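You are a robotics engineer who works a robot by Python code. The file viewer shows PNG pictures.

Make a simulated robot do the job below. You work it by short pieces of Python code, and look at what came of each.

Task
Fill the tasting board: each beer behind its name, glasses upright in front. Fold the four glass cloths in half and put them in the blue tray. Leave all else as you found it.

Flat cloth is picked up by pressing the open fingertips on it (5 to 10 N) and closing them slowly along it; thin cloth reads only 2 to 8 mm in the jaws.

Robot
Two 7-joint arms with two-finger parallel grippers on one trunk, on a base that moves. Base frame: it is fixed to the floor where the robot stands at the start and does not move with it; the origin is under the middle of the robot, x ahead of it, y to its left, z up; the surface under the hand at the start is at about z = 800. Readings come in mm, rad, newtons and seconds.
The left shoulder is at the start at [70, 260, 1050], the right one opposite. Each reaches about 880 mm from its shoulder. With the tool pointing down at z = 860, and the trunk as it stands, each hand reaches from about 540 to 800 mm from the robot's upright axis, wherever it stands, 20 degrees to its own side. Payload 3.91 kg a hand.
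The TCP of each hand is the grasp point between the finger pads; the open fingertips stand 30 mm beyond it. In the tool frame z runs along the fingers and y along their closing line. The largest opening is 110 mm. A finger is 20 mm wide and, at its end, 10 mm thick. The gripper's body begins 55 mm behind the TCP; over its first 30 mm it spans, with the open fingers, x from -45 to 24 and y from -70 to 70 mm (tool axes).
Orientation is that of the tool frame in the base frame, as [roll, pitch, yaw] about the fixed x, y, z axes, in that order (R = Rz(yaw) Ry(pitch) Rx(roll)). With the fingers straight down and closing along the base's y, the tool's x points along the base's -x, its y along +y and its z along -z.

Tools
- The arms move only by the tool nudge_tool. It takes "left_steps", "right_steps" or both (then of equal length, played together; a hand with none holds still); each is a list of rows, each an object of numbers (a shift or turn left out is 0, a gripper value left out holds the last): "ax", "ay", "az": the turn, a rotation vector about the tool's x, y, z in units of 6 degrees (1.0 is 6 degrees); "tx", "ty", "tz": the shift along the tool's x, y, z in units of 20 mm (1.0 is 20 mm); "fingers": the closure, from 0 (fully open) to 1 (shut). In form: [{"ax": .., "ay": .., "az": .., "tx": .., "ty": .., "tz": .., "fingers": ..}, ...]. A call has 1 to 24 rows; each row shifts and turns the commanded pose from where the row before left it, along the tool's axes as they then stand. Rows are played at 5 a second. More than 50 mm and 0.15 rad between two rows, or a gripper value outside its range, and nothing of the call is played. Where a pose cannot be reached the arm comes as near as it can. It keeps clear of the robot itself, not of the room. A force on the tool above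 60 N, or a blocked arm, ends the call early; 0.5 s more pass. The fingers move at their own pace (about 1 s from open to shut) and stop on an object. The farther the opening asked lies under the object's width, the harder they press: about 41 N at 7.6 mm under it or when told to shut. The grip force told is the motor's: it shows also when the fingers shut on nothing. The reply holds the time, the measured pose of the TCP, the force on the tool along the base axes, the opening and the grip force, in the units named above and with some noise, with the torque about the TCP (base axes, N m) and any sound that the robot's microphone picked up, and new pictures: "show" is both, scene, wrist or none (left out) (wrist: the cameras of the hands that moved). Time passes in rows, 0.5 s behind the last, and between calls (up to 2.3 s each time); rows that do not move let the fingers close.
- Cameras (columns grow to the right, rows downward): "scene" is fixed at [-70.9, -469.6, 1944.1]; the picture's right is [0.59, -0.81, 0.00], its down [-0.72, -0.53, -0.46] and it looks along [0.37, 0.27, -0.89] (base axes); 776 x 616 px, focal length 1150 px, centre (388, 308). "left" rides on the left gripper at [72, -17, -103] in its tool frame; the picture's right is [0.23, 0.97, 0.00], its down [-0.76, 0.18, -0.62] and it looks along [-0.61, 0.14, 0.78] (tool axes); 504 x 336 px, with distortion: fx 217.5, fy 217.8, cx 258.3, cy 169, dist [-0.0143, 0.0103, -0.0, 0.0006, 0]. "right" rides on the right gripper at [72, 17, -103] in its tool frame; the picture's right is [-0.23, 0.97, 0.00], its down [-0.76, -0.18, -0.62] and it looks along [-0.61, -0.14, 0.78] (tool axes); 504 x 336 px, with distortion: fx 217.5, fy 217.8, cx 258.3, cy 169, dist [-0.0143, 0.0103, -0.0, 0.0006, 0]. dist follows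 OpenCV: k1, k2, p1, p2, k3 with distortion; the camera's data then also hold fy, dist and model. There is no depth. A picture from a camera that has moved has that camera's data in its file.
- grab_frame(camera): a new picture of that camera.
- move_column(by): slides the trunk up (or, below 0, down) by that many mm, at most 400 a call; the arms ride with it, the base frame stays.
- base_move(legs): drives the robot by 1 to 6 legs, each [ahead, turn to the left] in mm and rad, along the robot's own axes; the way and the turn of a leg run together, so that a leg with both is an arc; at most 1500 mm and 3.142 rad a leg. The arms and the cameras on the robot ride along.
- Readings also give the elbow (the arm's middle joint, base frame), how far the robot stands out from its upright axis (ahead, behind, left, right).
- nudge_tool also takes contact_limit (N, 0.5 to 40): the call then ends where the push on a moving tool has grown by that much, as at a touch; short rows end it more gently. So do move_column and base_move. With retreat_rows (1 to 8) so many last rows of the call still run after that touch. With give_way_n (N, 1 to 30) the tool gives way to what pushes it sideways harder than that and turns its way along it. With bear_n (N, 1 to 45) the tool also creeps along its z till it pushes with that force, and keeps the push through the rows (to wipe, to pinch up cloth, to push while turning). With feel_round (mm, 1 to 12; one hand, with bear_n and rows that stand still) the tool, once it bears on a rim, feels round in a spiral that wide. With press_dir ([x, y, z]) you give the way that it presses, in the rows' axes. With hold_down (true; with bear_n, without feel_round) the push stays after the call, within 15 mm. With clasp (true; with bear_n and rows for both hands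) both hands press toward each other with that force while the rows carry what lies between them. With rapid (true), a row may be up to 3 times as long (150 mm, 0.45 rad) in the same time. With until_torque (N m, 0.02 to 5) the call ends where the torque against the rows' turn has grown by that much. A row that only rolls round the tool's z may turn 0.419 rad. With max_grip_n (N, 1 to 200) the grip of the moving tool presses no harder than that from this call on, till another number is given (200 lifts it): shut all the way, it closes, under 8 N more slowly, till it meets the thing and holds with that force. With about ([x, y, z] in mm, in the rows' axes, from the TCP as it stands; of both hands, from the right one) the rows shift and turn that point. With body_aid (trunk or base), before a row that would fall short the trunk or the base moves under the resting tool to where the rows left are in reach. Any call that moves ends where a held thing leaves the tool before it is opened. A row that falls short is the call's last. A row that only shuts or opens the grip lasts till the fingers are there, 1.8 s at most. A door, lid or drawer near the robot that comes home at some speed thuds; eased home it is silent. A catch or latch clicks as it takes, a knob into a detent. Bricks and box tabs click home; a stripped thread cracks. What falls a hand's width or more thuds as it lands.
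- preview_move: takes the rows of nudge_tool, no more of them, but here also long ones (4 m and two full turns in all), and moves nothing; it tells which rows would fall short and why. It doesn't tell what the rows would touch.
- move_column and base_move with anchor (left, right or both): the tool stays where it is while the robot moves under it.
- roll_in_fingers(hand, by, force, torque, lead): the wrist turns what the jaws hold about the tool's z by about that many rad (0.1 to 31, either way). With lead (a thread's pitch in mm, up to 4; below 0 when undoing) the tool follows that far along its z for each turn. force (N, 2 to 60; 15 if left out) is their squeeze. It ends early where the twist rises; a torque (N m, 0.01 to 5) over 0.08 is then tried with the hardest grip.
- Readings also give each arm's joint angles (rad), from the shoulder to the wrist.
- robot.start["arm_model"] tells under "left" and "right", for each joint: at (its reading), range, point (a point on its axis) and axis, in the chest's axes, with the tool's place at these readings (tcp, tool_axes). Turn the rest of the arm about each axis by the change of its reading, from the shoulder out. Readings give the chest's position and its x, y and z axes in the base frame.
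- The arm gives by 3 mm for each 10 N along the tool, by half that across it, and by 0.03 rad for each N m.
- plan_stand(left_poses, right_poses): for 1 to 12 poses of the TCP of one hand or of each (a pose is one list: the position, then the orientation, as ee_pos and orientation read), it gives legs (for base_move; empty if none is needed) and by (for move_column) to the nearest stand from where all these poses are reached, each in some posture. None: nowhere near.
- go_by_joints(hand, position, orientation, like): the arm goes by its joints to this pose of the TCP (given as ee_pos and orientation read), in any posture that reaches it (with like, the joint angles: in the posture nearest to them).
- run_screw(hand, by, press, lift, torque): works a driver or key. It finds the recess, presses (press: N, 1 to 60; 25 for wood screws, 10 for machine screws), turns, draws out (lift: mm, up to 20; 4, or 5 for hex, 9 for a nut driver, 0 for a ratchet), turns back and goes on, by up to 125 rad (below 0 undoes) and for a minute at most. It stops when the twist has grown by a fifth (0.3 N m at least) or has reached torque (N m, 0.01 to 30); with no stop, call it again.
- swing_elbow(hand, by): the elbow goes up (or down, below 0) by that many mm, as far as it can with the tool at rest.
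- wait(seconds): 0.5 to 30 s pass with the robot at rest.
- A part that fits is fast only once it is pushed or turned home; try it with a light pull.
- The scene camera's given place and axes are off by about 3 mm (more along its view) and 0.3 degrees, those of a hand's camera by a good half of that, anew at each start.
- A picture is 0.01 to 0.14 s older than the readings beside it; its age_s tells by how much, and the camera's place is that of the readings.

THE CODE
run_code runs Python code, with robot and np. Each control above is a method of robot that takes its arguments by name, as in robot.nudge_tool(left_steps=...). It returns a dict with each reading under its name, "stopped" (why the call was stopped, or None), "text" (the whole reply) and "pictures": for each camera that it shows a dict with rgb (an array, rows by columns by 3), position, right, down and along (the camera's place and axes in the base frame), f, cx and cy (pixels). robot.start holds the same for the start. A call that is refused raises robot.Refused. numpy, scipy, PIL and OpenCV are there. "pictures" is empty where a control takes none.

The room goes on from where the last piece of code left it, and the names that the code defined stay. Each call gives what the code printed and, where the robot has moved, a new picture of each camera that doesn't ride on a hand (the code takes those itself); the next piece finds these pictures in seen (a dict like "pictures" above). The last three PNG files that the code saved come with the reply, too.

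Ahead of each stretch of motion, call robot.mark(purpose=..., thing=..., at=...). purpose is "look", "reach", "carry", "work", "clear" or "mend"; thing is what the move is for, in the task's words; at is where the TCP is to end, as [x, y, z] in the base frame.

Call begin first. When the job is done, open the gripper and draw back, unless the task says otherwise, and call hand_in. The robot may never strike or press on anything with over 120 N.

Request:
begin()

```text
The code runs in /workdir/runs/start0.
time: 0.0
left_ee_pos: [316.8, -8.4, 947.9]
left_orientation: [-3.142, 0.0, 3.142]
left_force: [0.0, 0.0, 0.0]
left_ft_torque: [0.0, 0.0, 0.0]
left_gripper_width: 109.9
left_grip_force: 0.0
left_joint angles: [2.199, -0.016, -1.581, 2.171, -1.166, 0.496, -2.424]
left_elbow: [376.0, 223.0, 1272.0]
right_ee_pos: [465.0, -462.0, 969.0]
right_orientation: [-3.138, 0.0, -3.136]
right_force: [0.0, 0.0, 0.0]
right_ft_torque: [0.0, 0.0, 0.0]
right_gripper_width: 109.9
right_grip_force: 0.1
right_joint angles: [-0.476, 2.386, 0.379, 1.831, -1.119, 0.607, 2.323]
right_elbow: [226.0, -511.0, 1289.0]
trunk travel left (down, up): [-560.0, 380.0]
robot x, y, heading: [-1.3, 1.2, 0.0]
stands out: [520.0, 280.0, 320.0, 600.0]
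chest position: [0.2, -0.2, 1050.1]
chest axes: [[1.0, 0.0, -0.0001], [0.0, 1.0, 0.0002], [0.0001, -0.0002, 1.0]]
at 0 s; pictures: scene
```

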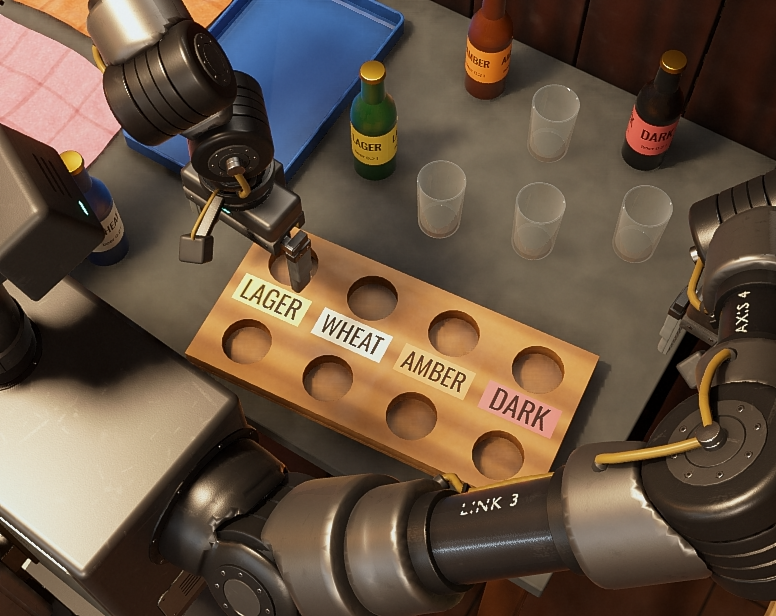

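```python
from PIL import Image
import cv2, json
print(robot.start.keys())
print(robot.start['arm_model'])
P={}
for c in ['scene','left','right']:
    r=robot.grab_frame(camera=c)
    p=r['pictures'][c]; P[c]=p
    print(c,{k:v for k,v in p.items() if k!='rgb'})
    im=Image.fromarray(p['rgb']); im=im.resize((im.width*2,im.height*2),Image.LANCZOS); im.save(f'{c}0.png')
```

```text
dict_keys(['stopped', 'text', 'time', 'left_ee_pos', 'left_orientation', 'left_force', 'left_ft_torque', 'left_gripper_width', 'left_grip_force', 'left_joint angles', 'left_elbow', 'right_ee_pos', 'right_orientation', 'right_force', 'right_ft_torque', 'right_gripper_width', 'right_grip_force', 'right_joint angles', 'right_elbow', 'trunk travel left (down, up)', 'robot x, y, heading', 'stands out', 'chest position', 'chest axes', 'pictures', 'arm_model'])
{'left': {'at': [2.19999, -0.01623, -1.58162, 2.17189, -1.16518, 0.49515, -2.42374], 'range': [[-1.15192, 2.96706], [-0.40143, 2.56563], [-2.56563, 2.56563], [0.03491, 2.51327], [-1.46608, 1.46608], [-2.00713, 2.00713], [-3.00197, 3.00197]], 'point': [[69.8, 188.0, 0.0], [69.8, 260.4, 0.0], [161.6, 258.5, 66.8], [375.5, 223.3, 222.2], [288.7, 16.1, 156.2], [316.5, -8.1, 88.0], [316.5, -8.1, 33.0]], 'axis': [[0.0, -1.0, 0.0002], [-0.5886, 0.0002, 0.8084], [-0.8083, 0.016, -0.5885], [0.5887, 0.0106, -0.8083], [-0.6628, 0.5787, -0.4752], [0.6575, 0.7535, 0.0005], [-0.0003, -0.0004, 1.0]], 'slides': [False, False, False, False, False, False, False], 'tcp': [316.5, -8.0, -102.0], 'tool_axes': [[-1.0, -0.0003, -0.0003], [-0.0003, 1.0, 0.0004], [0.0003, 0.0004, -1.0]]}, 'right': {'at': [-0.477, 2.38604, 0.37874, 1.82998, -1.11945, 0.6079, 2.32373], 'range': [[-1.15192, 2.96706], [-0.40143, 2.56563], [-2.56563, 2.56563], [0.03491, 2.51327], [-1.46608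, 1.46608], [-2.00713, 2.00713], [-3.00197, 3.00197]], 'point': [[69.8, -187.6, 0.1], [69.8, -259.9, 0.1], [107.8, -337.8, 73.6], [225.5, -511.0, 238.6], [434.4, -428.3, 172.8], [464.8, -460.7, 109.3], [464.8, -461.0, 54.3]], 'axis': [[0.0, -1.0, 0.0002], [-0.8884, 0.0001, 0.4591], [0.3341, -0.6856, 0.6468], [-0.036, 0.6764, 0.7356], [0.5644, -0.5937, 0.5736], [0.7265, 0.6872, -0.0035], [-0.0005, -0.0045, -1.0]], 'slides': [False, False, False, False, False, False, False], 'tcp': [464.7, -461.6, -80.7], 'tool_axes': [[-1.0, -0.0046, 0.0005], [-0.0046, 1.0, -0.0045], [-0.0005, -0.0045, -1.0]]}}
scene {'position': array([ -70.9, -469.6, 1944.1]), 'right': array([ 0.5931, -0.8052,  0.    ]), 'down': array([-0.716 , -0.5274, -0.4575]), 'along': array([ 0.3683,  0.2713, -0.8892]), 'f': 1149.5, 'cx': 388.0, 'cy': 308.0, 'age_s': 0.048}
left {'position': array([ 245.9,  -25.2, 1051.6]), 'right': array([-0.2256,  0.9742, -0.0019]), 'down': array([0.7617, 0.1777, 0.623 ]), 'along': array([ 0.6073,  0.1391, -0.7822]), 'f': 217.5, 'cx': 258.3, 'cy': 169.0, 'fy': 217.8, 'dist': array([-0.0143,  0.0103, -0.    ,  0.0006,  0.    ]), 'model': 'radial', 'age_s': 0.041}
right {'position': array([ 392.2, -445. , 1072.2]), 'right': array([ 0.2246,  0.9744, -0.0065]), 'down': array([ 0.7624, -0.1716,  0.6239]), 'along': array([ 0.6068, -0.1451, -0.7815]), 'f': 217.5, 'cx': 258.3, 'cy': 169.0, 'fy': 217.8, 'dist': array([-0.0143,  0.0103, -0.    ,  0.0006,  0.    ]), 'model': 'radial', 'age_s': 0.032}
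at 0 s; pictures: scene0.png, left0.png, right0.png
```

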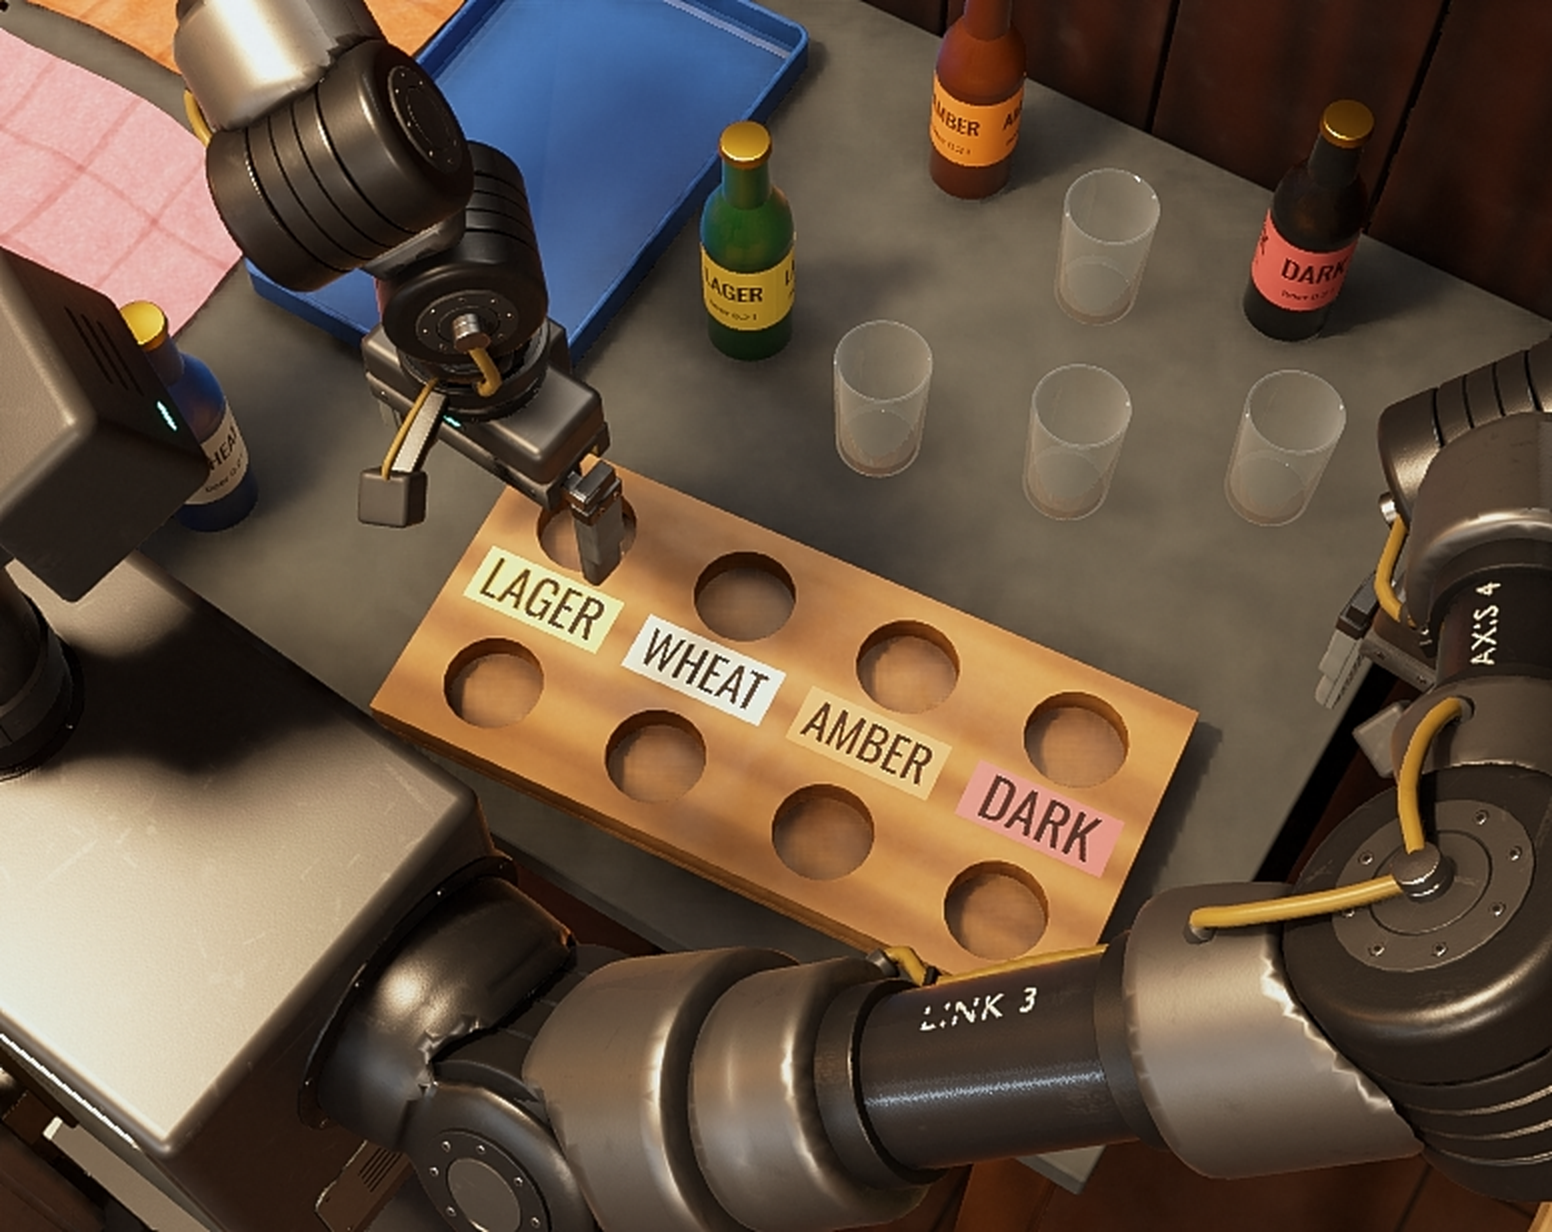

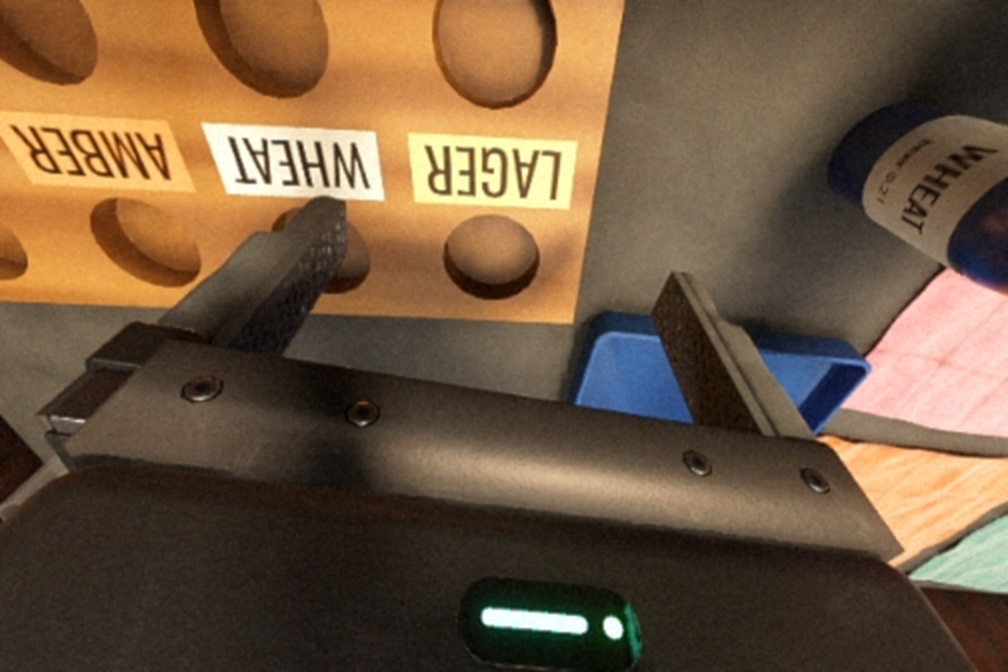

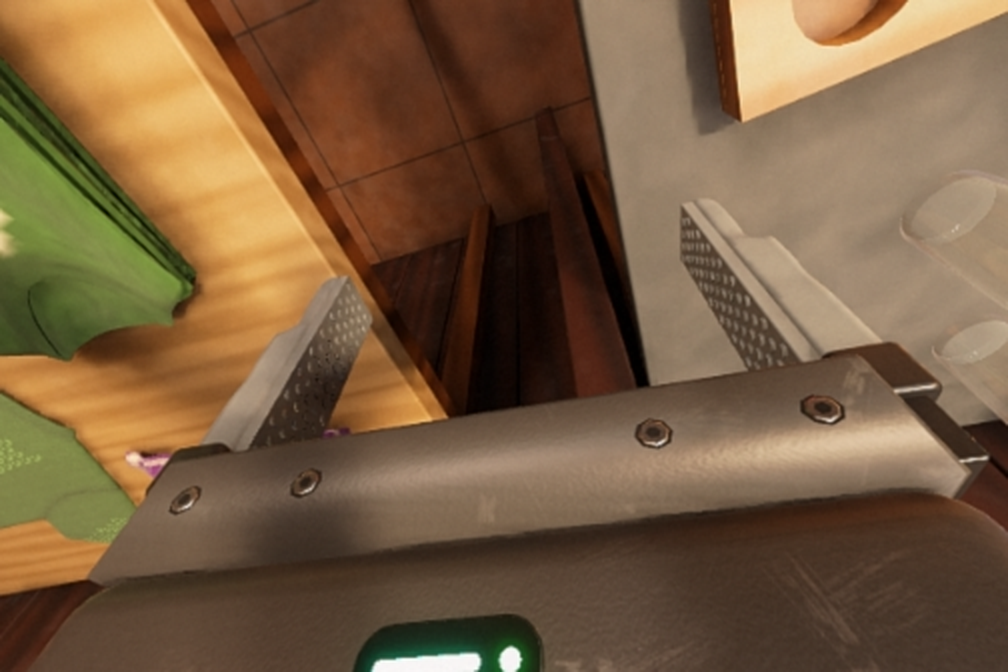

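```python
from scipy.spatial.transform import Rotation as Rot
np.set_printoptions(precision=1,suppress=True,linewidth=150)
def ray(p,u,v):
    if 'dist' in p:
        K=np.array([[p['f'],0,p['cx']],[0,p['fy'],p['cy']],[0,0,1.]])
        x,y=cv2.undistortPoints(np.array([[[u,v]]],float),K,np.array(p['dist'],float))[0,0]
    else:
        x=(u-p['cx'])/p['f']; y=(v-p['cy'])/p['f']
    d=np.array(p['along'])+x*np.array(p['right'])+y*np.array(p['down'])
    return np.array(p['position'],float),d/np.linalg.norm(d)
def onz(p,u,v,z):
    o,d=ray(p,u,v); return o+d*(z-o[2])/d[2]
def proj(p,X):
    X=np.atleast_2d(np.array(X,float))-np.array(p['position'])
    x=X@p['right'];y=X@p['down'];z=X@p['along']
    x=x/z;y=y/z
    if 'dist' in p:
        k1,k2,p1,p2,k3=p['dist']; r2=x*x+y*y; s=1+k1*r2+k2*r2*r2+k3*r2**3
        xd=x*s+2*p1*x*y+p2*(r2+2*x*x); yd=y*s+p1*(r2+2*y*y)+2*p2*x*y
        return np.stack([xd*p['f']+p['cx'],yd*p['fy']+p['cy']],1)
    return np.stack([x*p['f']+p['cx'],y*p['f']+p['cy']],1)
def tri(obs):
    A=np.zeros((3,3));b=np.zeros(3);rs=[]
    for p,u,v in obs:
        o,d=ray(p,u,v);M=np.eye(3)-np.outer(d,d);A+=M;b+=M@o;rs.append((o,M))
    X=np.linalg.solve(A,b)
    return X,[round(float(np.linalg.norm(M@(X-o))),1) for o,M in rs]
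def crop(p,box,s,name,grid=10):
    im=Image.fromarray(p['rgb']).crop(box); im=im.resize((im.width*s,im.height*s),Image.BICUBIC)
    a=np.array(im)
    for u in range((box[0]//grid+1)*grid,box[2],grid):
        x=int((u-box[0]+.5)*s); cv2.line(a,(x,0),(x,6),(0,255,0),1)
        if u%(2*grid)==0: cv2.putText(a,str(u),(x-12,18),0,.4,(0,255,0),1)
    for v in range((box[1]//grid+1)*grid,box[3],grid):
        y=int((v-box[1]+.5)*s); cv2.line(a,(0,y),(6,y),(0,255,0),1)
        if v%(2*grid)==0: cv2.putText(a,str(v),(8,y+4),0,.4,(0,255,0),1)
    Image.fromarray(a).save(name)
S,L,R=P['scene'],P['left'],P['right']
h=lambda u,v:(u/2-.25,v/2-.25)
print('board far right corner',tri([(S,*h(1199,712)),(R,*h(741,121))]))
print('board far left',tri([(S,*h(536,440)),(L,*h(573,323))]))
print('lager label',tri([(S,*h(491,546)),(L,*h(569,209))]),tri([(S,*h(624,603)),(L,*h(416,199))]),tri([(S,*h(464,595)),(L,*h(577,142))]),tri([(S,*h(599,654)),(L,*h(408,133))]))
print('wheat label',tri([(S,*h(649,615)),(L,*h(384,200))]),tri([(S,*h(785,674)),(L,*h(225,193))]),tri([(S,*h(621,664)),(L,*h(376,132))]),tri([(S,*h(760,725)),(L,*h(202,123))]))
crop(S,(330,0,710,290),4,'a.png')
crop(S,(170,210,620,500),3,'b.png')
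crop(S,(0,0,420,290),3,'c.png')
```

```text
board far right corner (array([ 467.7, -348.9,  842.2]), [4.6, 4.6])
board far left (array([401.7,  48.3, 825.2]), [1.0, 1.0])
lager label (array([326.6,  19.7, 837.9]), [2.5, 2.5]) (array([344.3, -58. , 828.7]), [3.8, 3.8]) (array([294. ,  12.2, 840.5]), [2.3, 2.3]) (array([312.4, -65.3, 828.2]), [3.4, 3.4])
wheat label (array([346.9, -74. , 830.4]), [2.9, 2.9]) (array([ 361.9, -154.8,  830.4]), [3.0, 3.0]) (array([314.2, -79.6, 830.7]), [3.0, 3.0]) (array([ 330. , -161. ,  828.3]), [3.5, 3.5])
at 0 s; pictures: a.png, b.png, c.png
```

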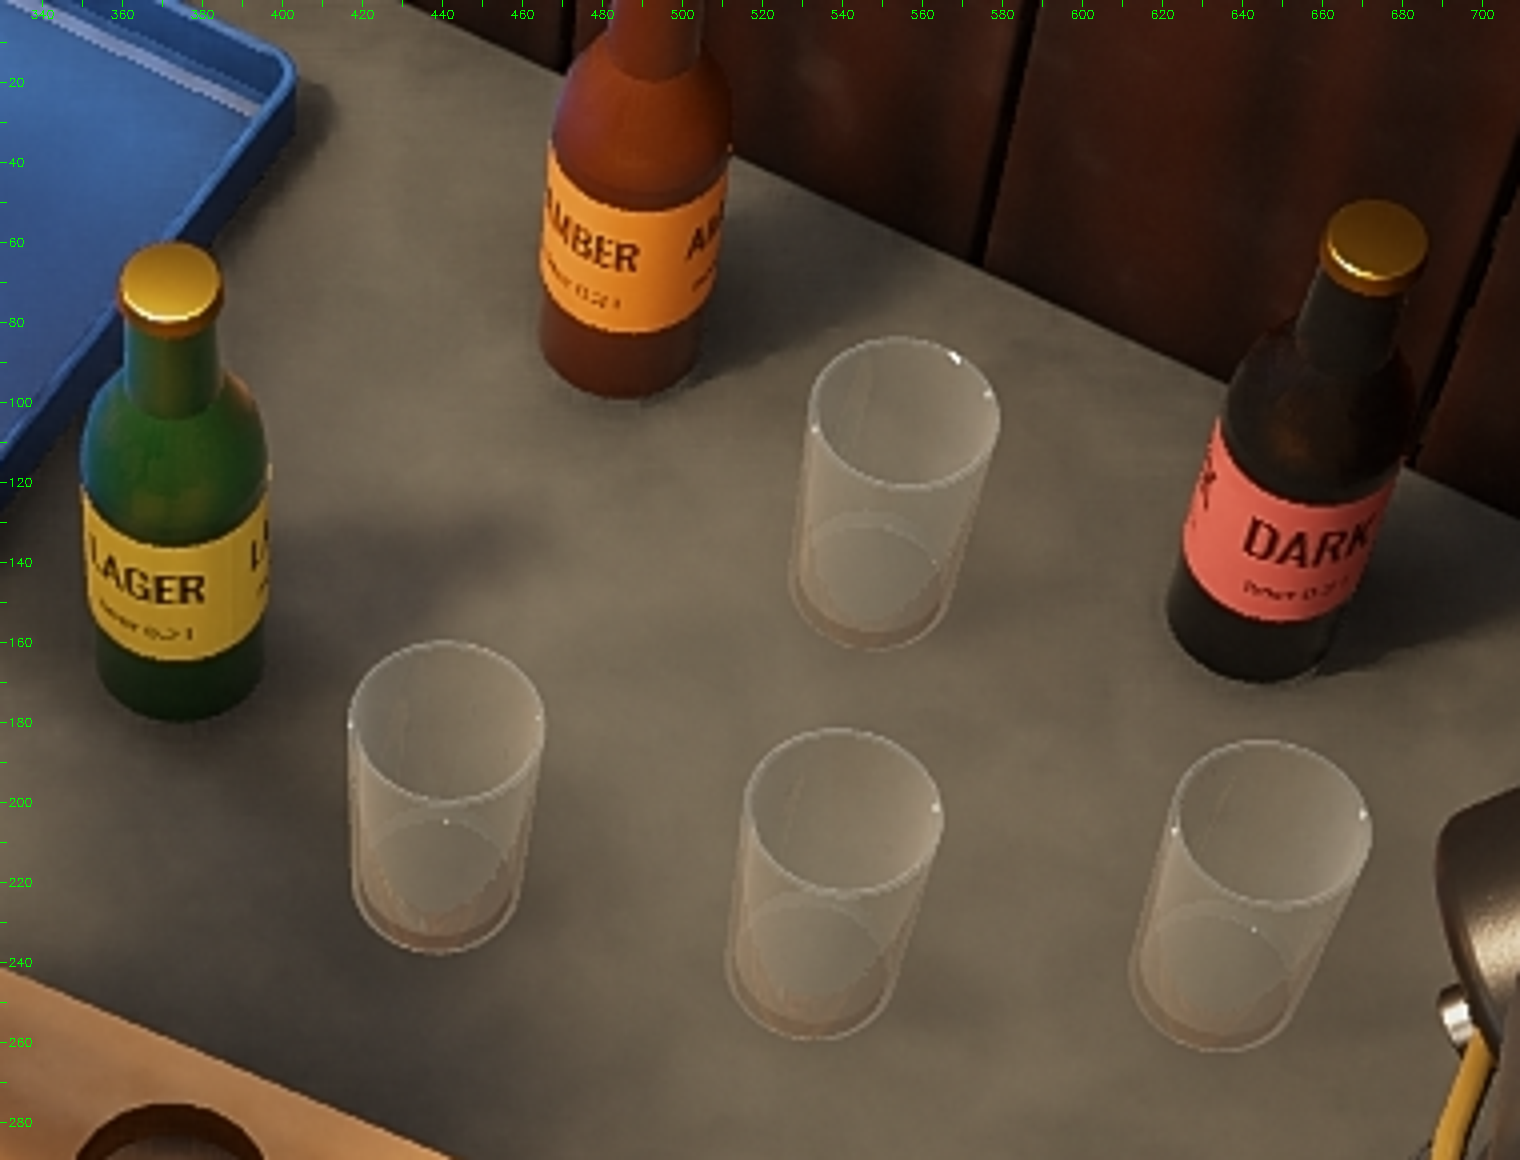

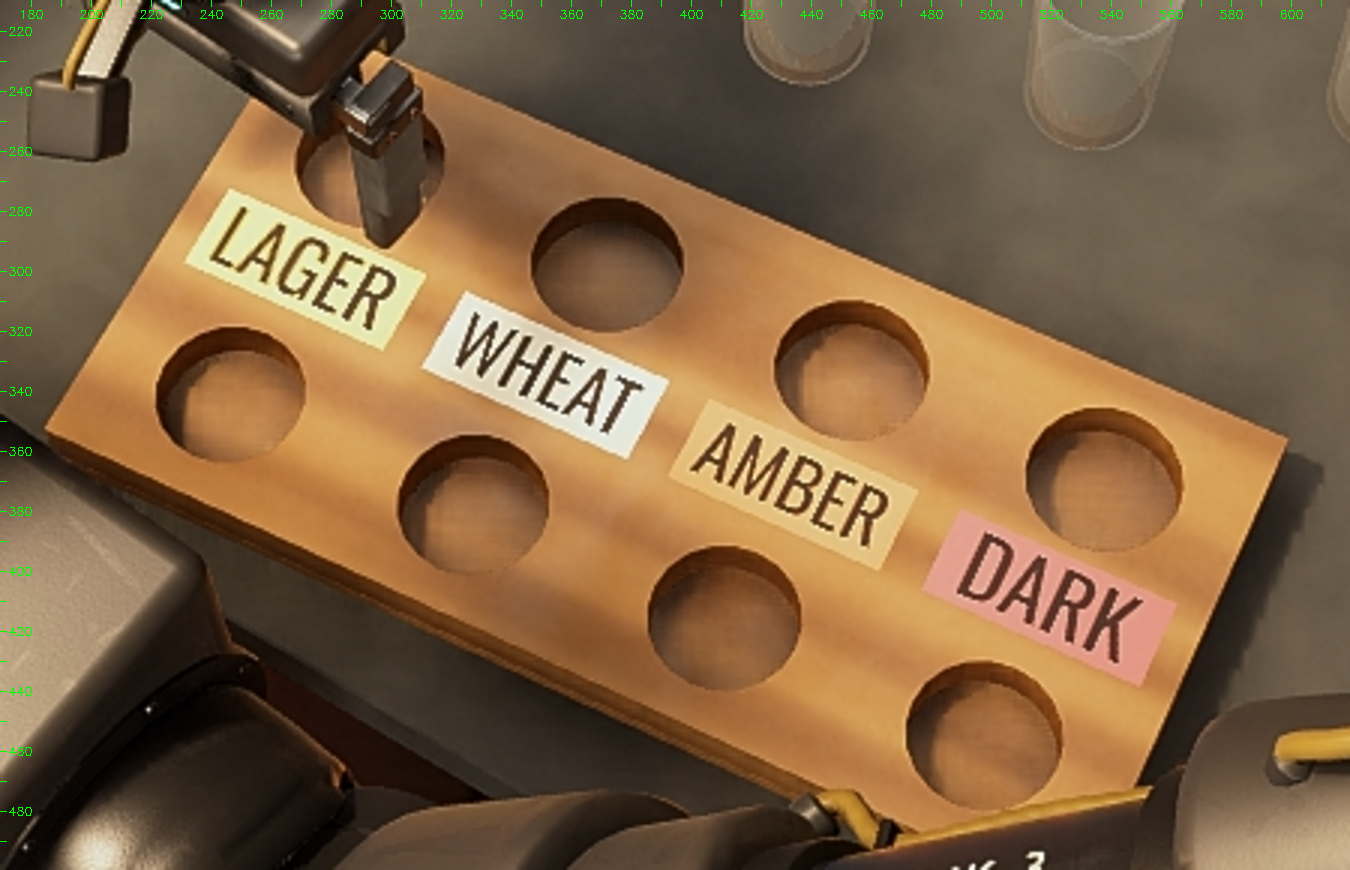

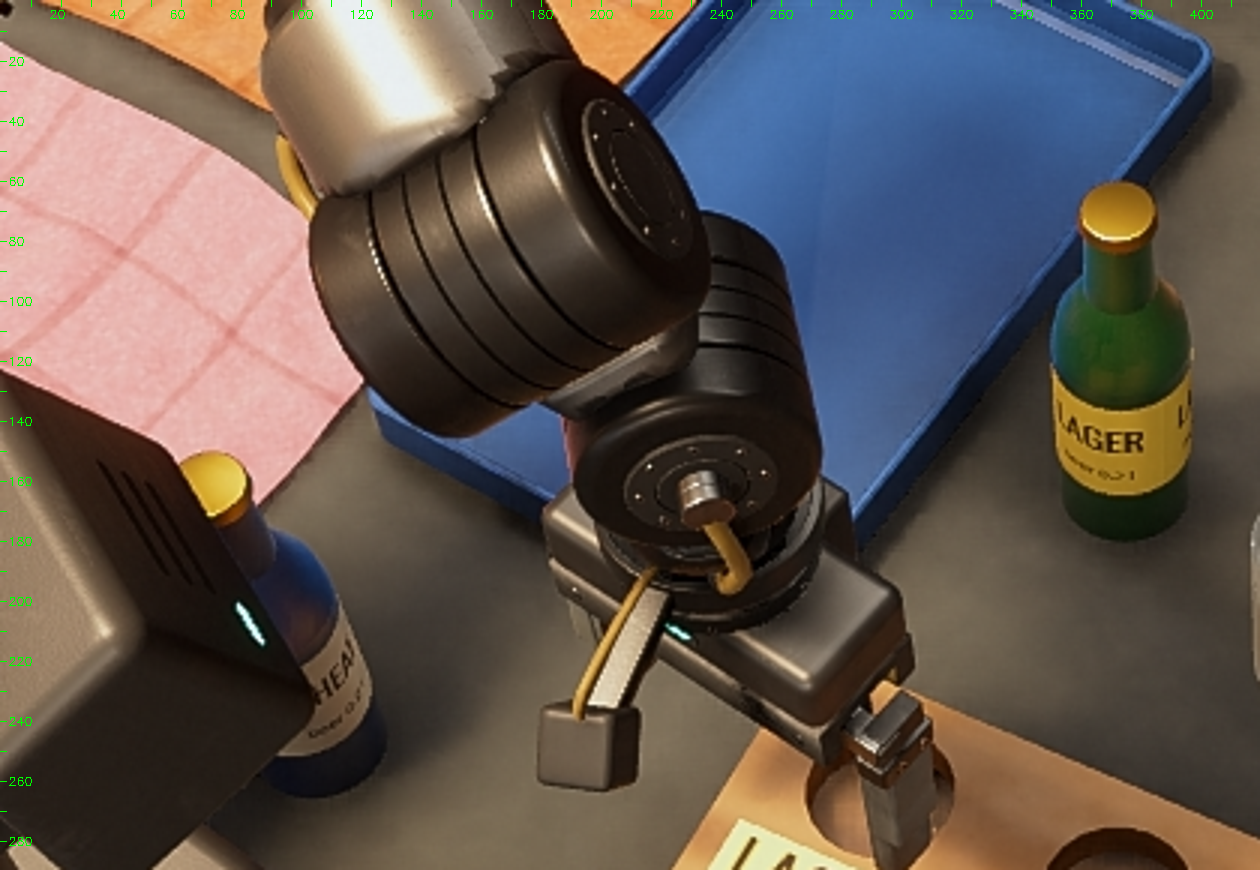

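```python
def ortho(p,z,xr,yr,s=1.0,name=None,grid=100):
    xs=np.arange(xr[1],xr[0],-1/s); ys=np.arange(yr[1],yr[0],-1/s)
    X,Y=np.meshgrid(xs,ys,indexing='ij')
    pts=np.stack([X.ravel(),Y.ravel(),np.full(X.size,z)],1)
    uv=proj(p,pts); dep=(pts-p['position'])@p['along']
    rel=(pts-p['position']); rr=np.hypot(rel@p['right'],rel@p['down'])/np.maximum(dep,1e-6)
    uv[(dep<=0)|(rr>1.7)]=-10
    a=cv2.remap(p['rgb'],uv[:,0].reshape(X.shape).astype('f4'),uv[:,1].reshape(X.shape).astype('f4'),cv2.INTER_CUBIC)
    if name:
        b=a.copy()
        for x in range(int(np.ceil(xr[0]/grid))*grid,int(xr[1]),grid):
            r=int((xr[1]-x)*s); cv2.line(b,(0,r),(b.shape[1],r),(0,200,0),1); cv2.putText(b,str(x),(2,r-2),0,.45,(0,255,0),1)
        for y in range(int(np.ceil(yr[0]/grid))*grid,int(yr[1]),grid):
            c=int((yr[1]-y)*s); cv2.line(b,(c,0),(c,b.shape[0]),(0,200,0),1); cv2.putText(b,str(y),(c+2,12),0,.45,(0,255,0),1)
        b=(0.5*a+0.5*b).astype('u1')
        Image.fromarray(b).save(name)
    return a
ortho(S,800,(100,900),(-600,900),1,'a.png')
ortho(L,800,(100,1000),(-400,1200),1,'b.png')
ortho(R,800,(100,1000),(-1200,100),1,'c.png');
```

```text
at 0 s; pictures: a.png, b.png, c.png
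```

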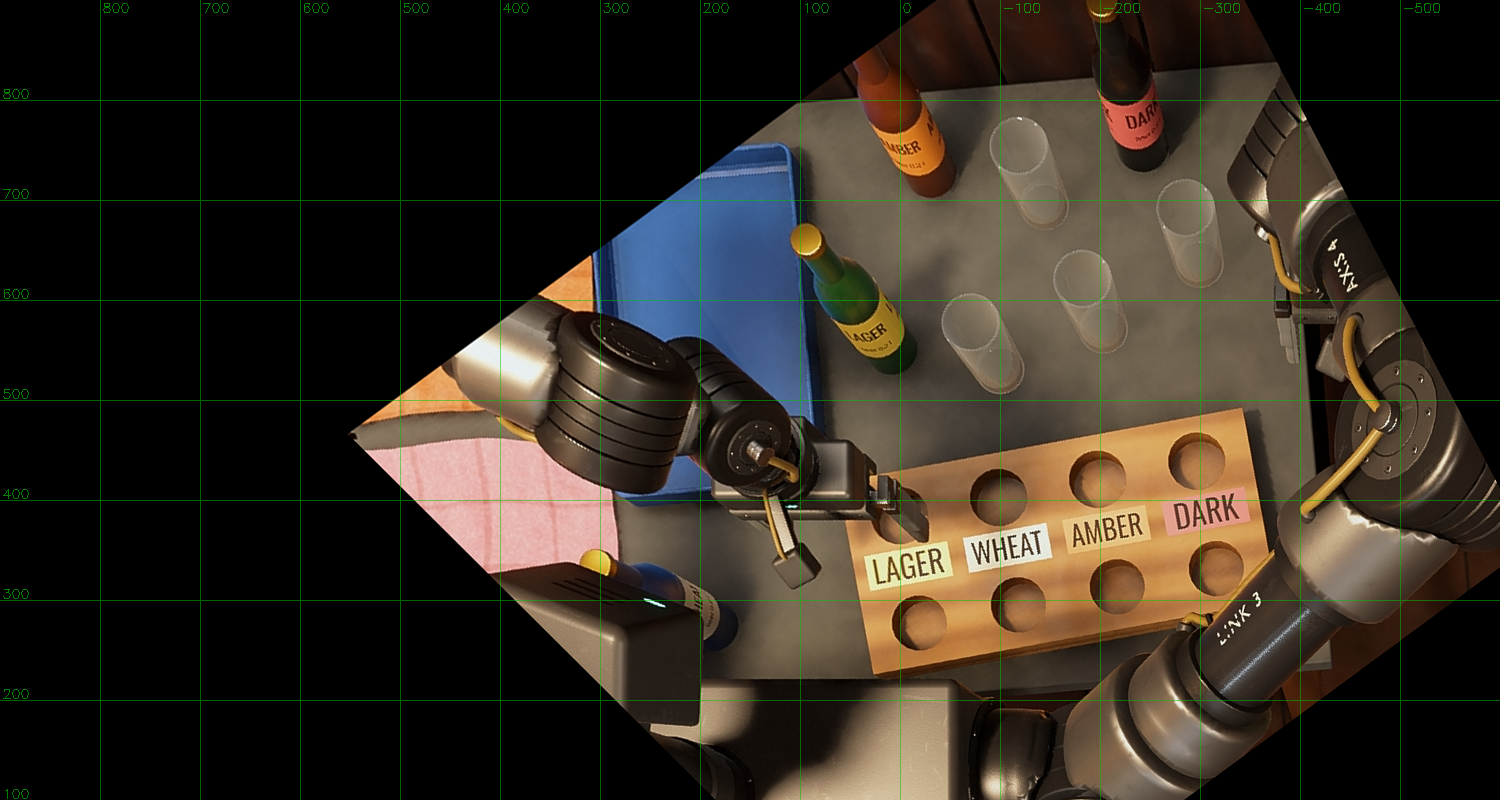

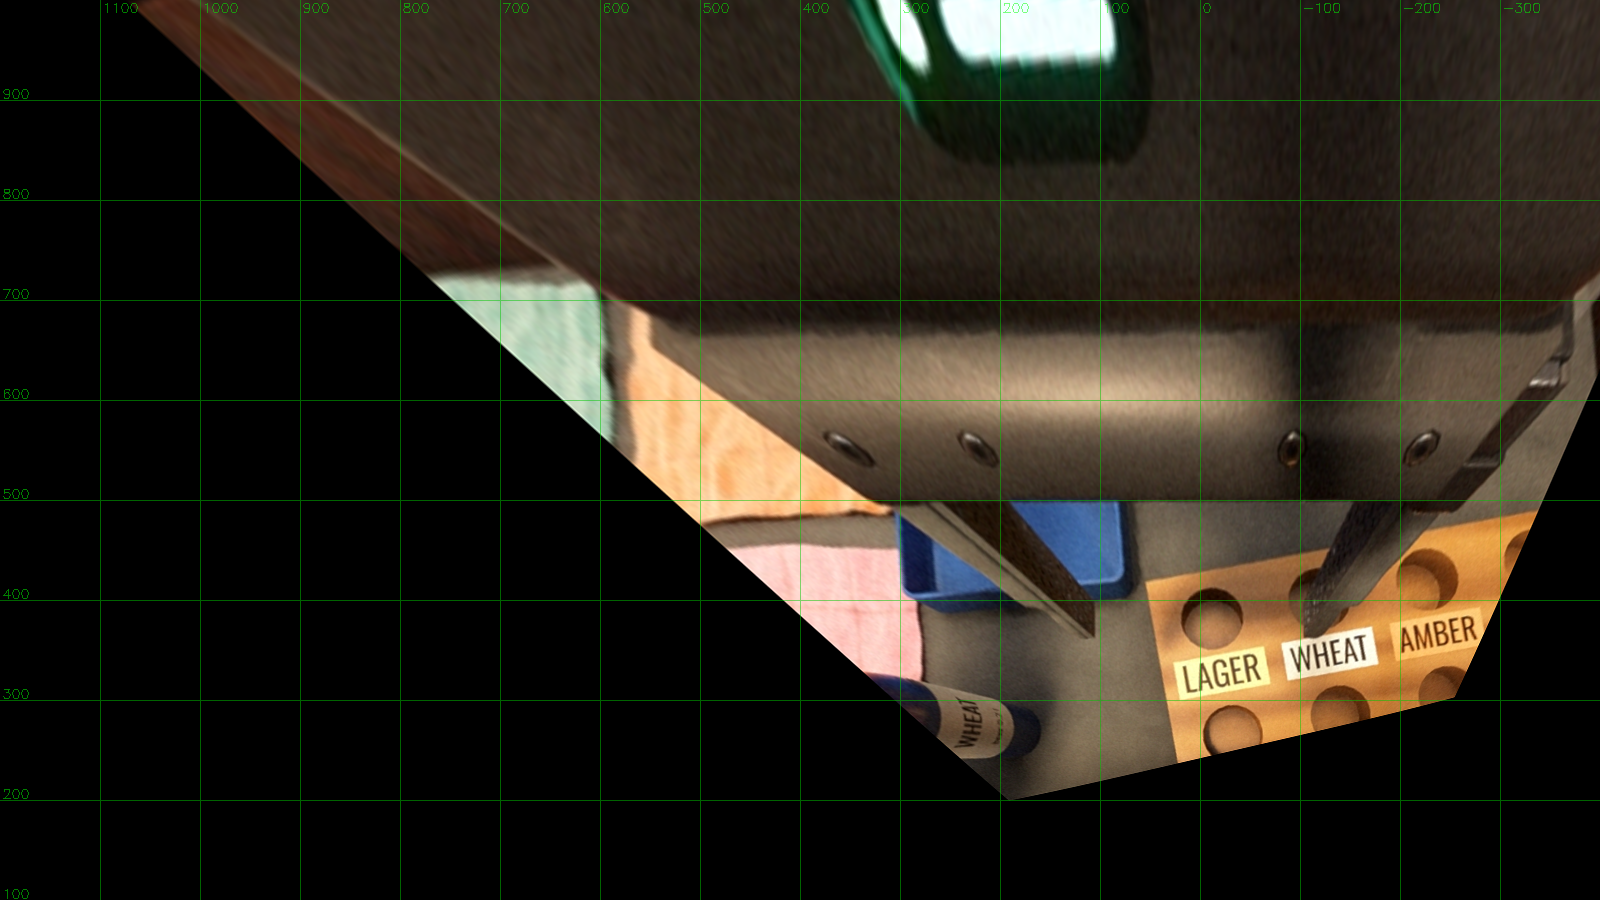

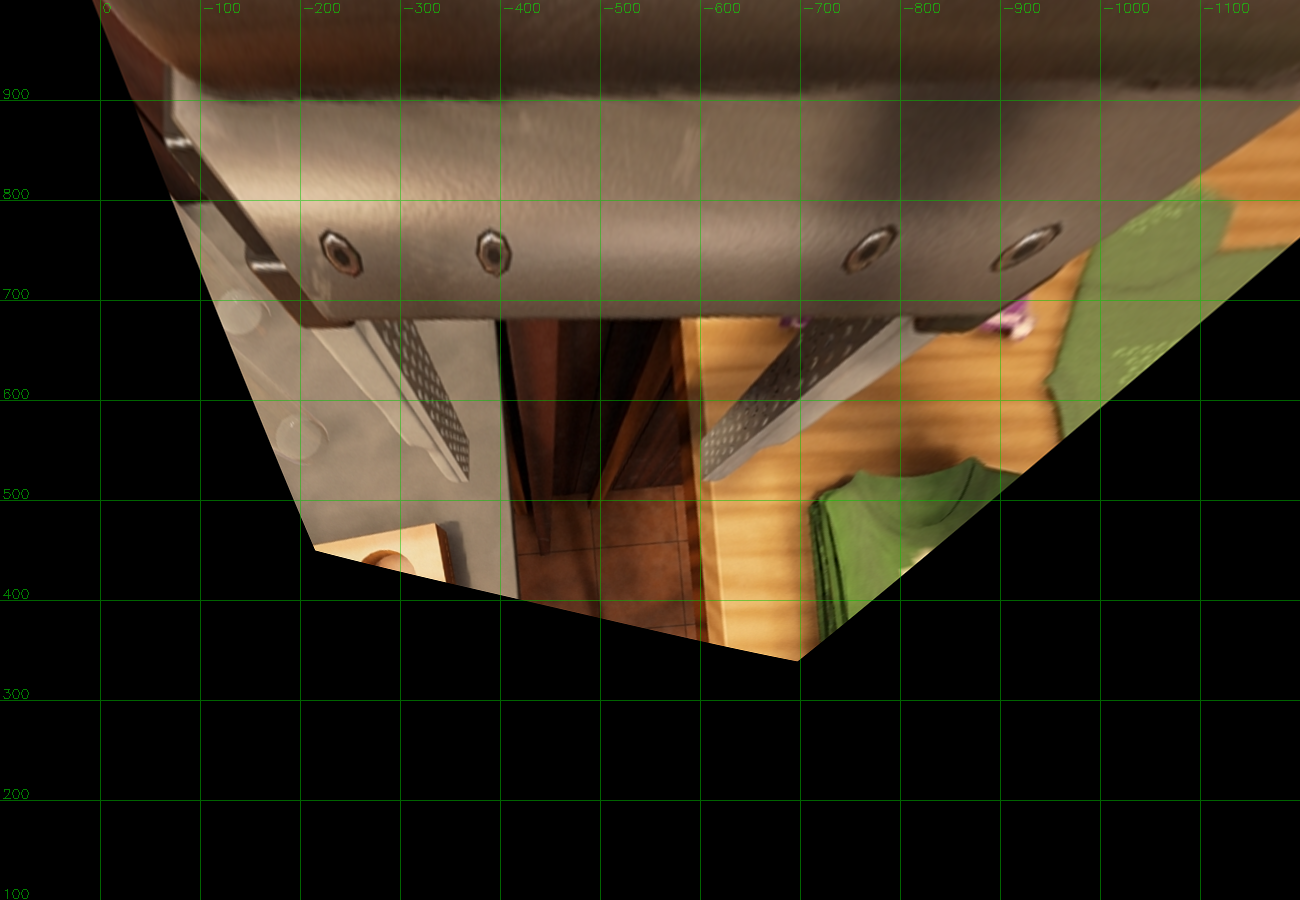

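```python
from scipy.optimize import least_squares
from scipy.ndimage import map_coordinates, gaussian_filter
def avgpic(c,n=6):
    ps=[robot.grab_frame(camera=c)['pictures'][c] for i in range(n)]
    p=dict(ps[-1]); p['rgb']=np.mean([q['rgb'] for q in ps],0).round().astype('u1')
    for k in ['position','right','down','along']: p[k]=np.mean([q[k] for q in ps],0)
    return p
S=avgpic('scene');L=avgpic('left');R=avgpic('right')
print(L['position'],R['position'])
S0,L0,R0=S,L,R
def circ(c,r,z,a0=0,a1=360,n=36):
    a=np.radians(np.linspace(a0,a1,n,endpoint=(a1-a0)%360!=0))
    return np.stack([c[0]+r*np.cos(a),c[1]+r*np.sin(a),np.full(len(a),z)],1)
def edges(p,pts,tang,w=3,minG=6,sg=0.6):
    # pts Nx3, tang Nx3 -> found uv, normals, ok
    img=p.get('_f')
    if img is None:
        img=gaussian_filter(p['rgb'].astype(float),(sg,sg,0)); p['_f']=img
    uv=proj(p,pts); t=proj(p,pts+0.5*tang)-uv; t/=np.linalg.norm(t,axis=1)[:,None]; nn=np.stack([-t[:,1],t[:,0]],1)
    s=np.arange(-w,w+.01,.1)
    prof=0
    for dt in (-1,0,1):
        q=uv[:,None]+nn[:,None]*s[None,:,None]+dt*t[:,None]
        f=lambda qq:np.stack([map_coordinates(img[...,k],[qq[...,1],qq[...,0]],order=3 if False else 1,mode='nearest') for k in range(3)],-1)
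        prof=prof+(f(q+.6*nn[:,None])-f(q-.6*nn[:,None]))/3.6
    g=np.linalg.norm(prof,axis=-1); g=gaussian_filter(g,(0,3))
    i=g.argmax(1); G=g.max(1)
    H,W=img.shape[:2]
    ok=(i>1)&(i<len(s)-2)&(G>minG)&(uv[:,0]>3)&(uv[:,0]<W-4)&(uv[:,1]>3)&(uv[:,1]<H-4)
    return uv+nn*s[i][:,None],nn,ok
def overlay(p,ptsl,name,box=None,s=3,uvs=None):
    H,W=p['rgb'].shape[:2]; box=box or (0,0,W,H)
    im=Image.fromarray(p['rgb']).crop(box); a=np.array(im.resize((im.width*s,im.height*s),Image.BICUBIC))
    for pts in ptsl:
        dep=(np.atleast_2d(pts)-p['position'])@p['along']
        for (u,v),d in zip(proj(p,pts),dep):
            if d>0 and abs(u)<3000 and abs(v)<3000: cv2.circle(a,(int(round((u-box[0]+.5)*s-.5)),int(round((v-box[1]+.5)*s-.5))),1,(0,255,0),-1)
    if uvs is not None:
        for u,v in uvs: cv2.circle(a,(int(round((u-box[0]+.5)*s-.5)),int(round((v-box[1]+.5)*s-.5))),1,(255,0,255),-1)
    Image.fromarray(a).save(name)
hp=[(372,297.5),(453.5,333),(537.5,369),(246.3,341),(327.3,377.5),(411,415.5),(497.5,454.5)]
for u,v in hp: print(onz(S,u-.5,v-.5,826))
for u,v in [(185,352),(598.5,355.5),(295,226.5)]: print('corner',onz(S,u-.5,v-.5,826))
for u,v in [(491,546),(624,603),(464,595),(599,654),(649,615),(785,674),(621,664),(760,725)]: print('lab',onz(S,*h(u,v),826))
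```

```text
[ 245.9  -25.2 1051.6] [ 392.2 -445.  1072.2]
[ 392.4 -105.8  826. ]
[ 409.9 -202.8  826. ]
[ 428.  -299.2  826. ]
[269.5 -28.4 826. ]
[ 287.4 -125.   826. ]
[ 305.  -221.9  826. ]
[ 322.8 -318.6  826. ]
corner [220.4  16.2 826. ]
corner [ 480.1 -343.2  826. ]
corner [413.6  19.1 826. ]
lab [333.6  25.4 826. ]
lab [349.3 -56.2 826. ]
lab [301.   17.7 826. ]
lab [316.7 -64.5 826. ]
lab [351.6 -71.7 826. ]
lab [ 366.8 -152.9  826. ]
lab [319.  -77.8 826. ]
lab [ 334.5 -160.   826. ]
at 0 s; pictures: none, as the robot has not moved
```

```python
def Rm(o): return Rot.from_euler('xyz',o).as_matrix()
def corr(p,c):
    # c: 3 shift (cam axes, mm), 3 rot (cam axes, deg)
    M=np.stack([p['right'],p['down'],p['along']],1); U,_,Vt=np.linalg.svd(M); M=U@Vt
    M2=M@Rot.from_rotvec(np.radians(c[3:])).as_matrix()
    q=dict(p); q['position']=np.array(p['position'])+M@np.array(c[:3]); q['right'],q['down'],q['along']=M2.T
    return q
BN=['cx','cy','z','yaw','pitch','row','rb','rf','hl','hw','ll','lw','lo']
B=np.array([348.6,-164,826,10.4,98.4,53.3,27,27,197,90,41.5,16.5,0.])
def board(B):
    cx,cy,z,yaw,pitch,row,rb,rf,hl,hw,ll,lw,lo=B
    a=np.radians(yaw); ex=np.array([np.cos(a),np.sin(a),0]); ey=np.array([-np.sin(a),np.cos(a),0]); c=np.array([cx,cy,z])
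    pts=[];tg=[];ids=[]
    an=np.radians(np.arange(0,360,15))
    def line(p0,p1,n,idn):
        for t in np.linspace(.12,.88,n): pts.append(p0+(p1-p0)*t); tg.append((p1-p0)/np.linalg.norm(p1-p0)); ids.append(idn)
    for i in range(4):
        y=(1.5-i)*pitch
        for sx,r in ((1,rb),(-1,rf)):
            for t in an:
                pts.append(c+ex*(sx*row+r*np.cos(t))+ey*(y+r*np.sin(t))); tg.append(-ex*np.sin(t)+ey*np.cos(t)); ids.append(0)
        k=[c+ex*(lo+sx*lw)+ey*(y+sy*ll) for sx,sy in ((1,1),(1,-1),(-1,-1),(-1,1))]
        for j in range(4): line(k[j],k[(j+1)%4],8 if j%2==0 else 4,1)
    k=[c+ex*sx*hw+ey*sy*hl for sx,sy in ((1,1),(1,-1),(-1,-1),(-1,1))]
    for j in range(4): line(k[j],k[(j+1)%4],30 if j%2==0 else 14,2+j)
    return np.array(pts),np.array(tg),np.array(ids)
def hole(i,back,B_=None):
    cx,cy,z,yaw,pitch,row=(B if B_ is None else B_)[:6]
    a=np.radians(yaw); ex=np.array([np.cos(a),np.sin(a),0]); ey=np.array([-np.sin(a),np.cos(a),0])
    return np.array([cx,cy,z])+ex*row*(1 if back else -1)+ey*(1.5-i)*pitch
def polymask(shape,polys):
    m=np.zeros(shape[:2],'u1')
    for q in polys: cv2.fillPoly(m,[np.array(q,'i4')],1)
    return m>0
GM={'left':polymask((336,504),[[(0,225),(20,200),(45,165),(85,157),(120,115),(160,94),(178,98),(176,135),(150,175),(340,205),(322,155),(333,130),(350,132),(375,160),(402,213),(425,218),(457,275),(504,336),(0,336)]]),
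    'right':polymask((336,504),[[(0,336),(0,330),(40,288),(80,222),(98,218),(135,160),(165,134),(180,136),(190,160),(168,212),(368,182),(337,130),(337,96),(360,95),(392,117),(440,167),(475,190),(500,228),(504,336)]])}
SM=polymask((616,776),[[(180,160),(280,160),(310,220),(320,285),(290,298),(240,245),(180,265)],[(230,440),(430,470),(560,465),(776,400),(776,616),(0,616)]])
def vis(mask,uv):
    H,W=mask.shape; u=np.clip(uv[:,0].round().astype(int),0,W-1); v=np.clip(uv[:,1].round().astype(int),0,H-1)
    return ~mask[v,u]
C={'scene':np.zeros(6),'left':np.zeros(6),'right':np.zeros(6)}
# scene only first
def fitviews(views,B,C,ws=(5,3,2,1.5),fixcam=False,extra=None):
    names=['scene','left','right']
    x=np.concatenate([B]+[C[n] for n in names]); nb=len(B)
    sig=np.concatenate([[2,2,3,.2,.2,.2],[1.2,1.2,1.6,.12,.12,.12]*2])
    for w in ws:
        pts,tg,ids=board(x[:nb]); obs=[]
        for n,p,m in views:
            k=names.index(n); q=corr(p,x[nb+6*k:nb+6*k+6])
            uv,nn,ok=edges(q,pts,tg,w=w); p['_f']=q['_f']
            ok&=vis(m,uv)&((pts-q['position'])@q['along']>30)
            obs.append((k,p,uv[ok],nn[ok],ok))
        def res(x):
            pts=board(x[:nb])[0]; r=[]
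            for k,p,uv,nn,ok in obs:
                r.append((((proj(corr(p,x[nb+6*k:nb+6*k+6]),pts[ok])-uv)*nn).sum(1))/0.4)
            r=np.concatenate(r); r=np.sign(r)*np.sqrt(2*np.log1p(r*r/2))*0.6
            e=[r,x[nb:]/sig]
            if extra: e.append(extra(x))
            return np.concatenate(e)
        s=least_squares(res,x); x=s.x
    pts=board(x[:nb])[0]
    for k,p,uv,nn,ok in obs:
        r=((proj(corr(p,x[nb+6*k:nb+6*k+6]),pts[ok])-uv)*nn).sum(1); print(names[k],ok.sum(),'med',np.median(abs(r)).round(2),end='; ')
    sd=np.sqrt(np.diag(np.linalg.pinv(s.jac.T@s.jac)))
    print(); print({n:(round(v,2),round(e,2)) for n,v,e in zip(BN,x[:nb].tolist(),sd.tolist())})
    C2={n:x[nb+6*k:nb+6*k+6] for k,n in enumerate(names)}
    for n in names: print(n,np.round(C2[n],2).tolist())
    return x[:nb],C2
B1,_=fitviews([('scene',S,SM)],B,C,extra=lambda x:np.array([(x[2]-826)*5]))
overlay(S,[board(B1)[0]],'a.png',(170,210,620,500))
overlay(L,[board(B1)[0]],'b.png',(0,0,350,200),4)
overlay(R,[board(B1)[0]],'c.png',(300,0,504,200),4)
```

```text
scene 306 med 0.11; 
{'cx': (346.17, 4.73), 'cy': (-164.67, 3.77), 'z': (826.0, 0.2), 'yaw': (10.37, 0.21), 'pitch': (98.34, 0.29), 'row': (53.25, 0.21), 'rb': (27.93, 0.13), 'rf': (26.88, 0.12), 'hl': (200.78, 0.6), 'hw': (94.63, 0.38), 'll': (41.29, 0.18), 'lw': (14.23, 0.14), 'lo': (0.36, 0.16)}
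scene [0.0, -0.0, -0.0, -0.08, -0.06, 0.03]
left [0.0, 0.0, 0.0, 0.0, 0.0, 0.0]
right [0.0, 0.0, 0.0, 0.0, 0.0, 0.0]
at 0 s; pictures: a.png, b.png, c.png
```

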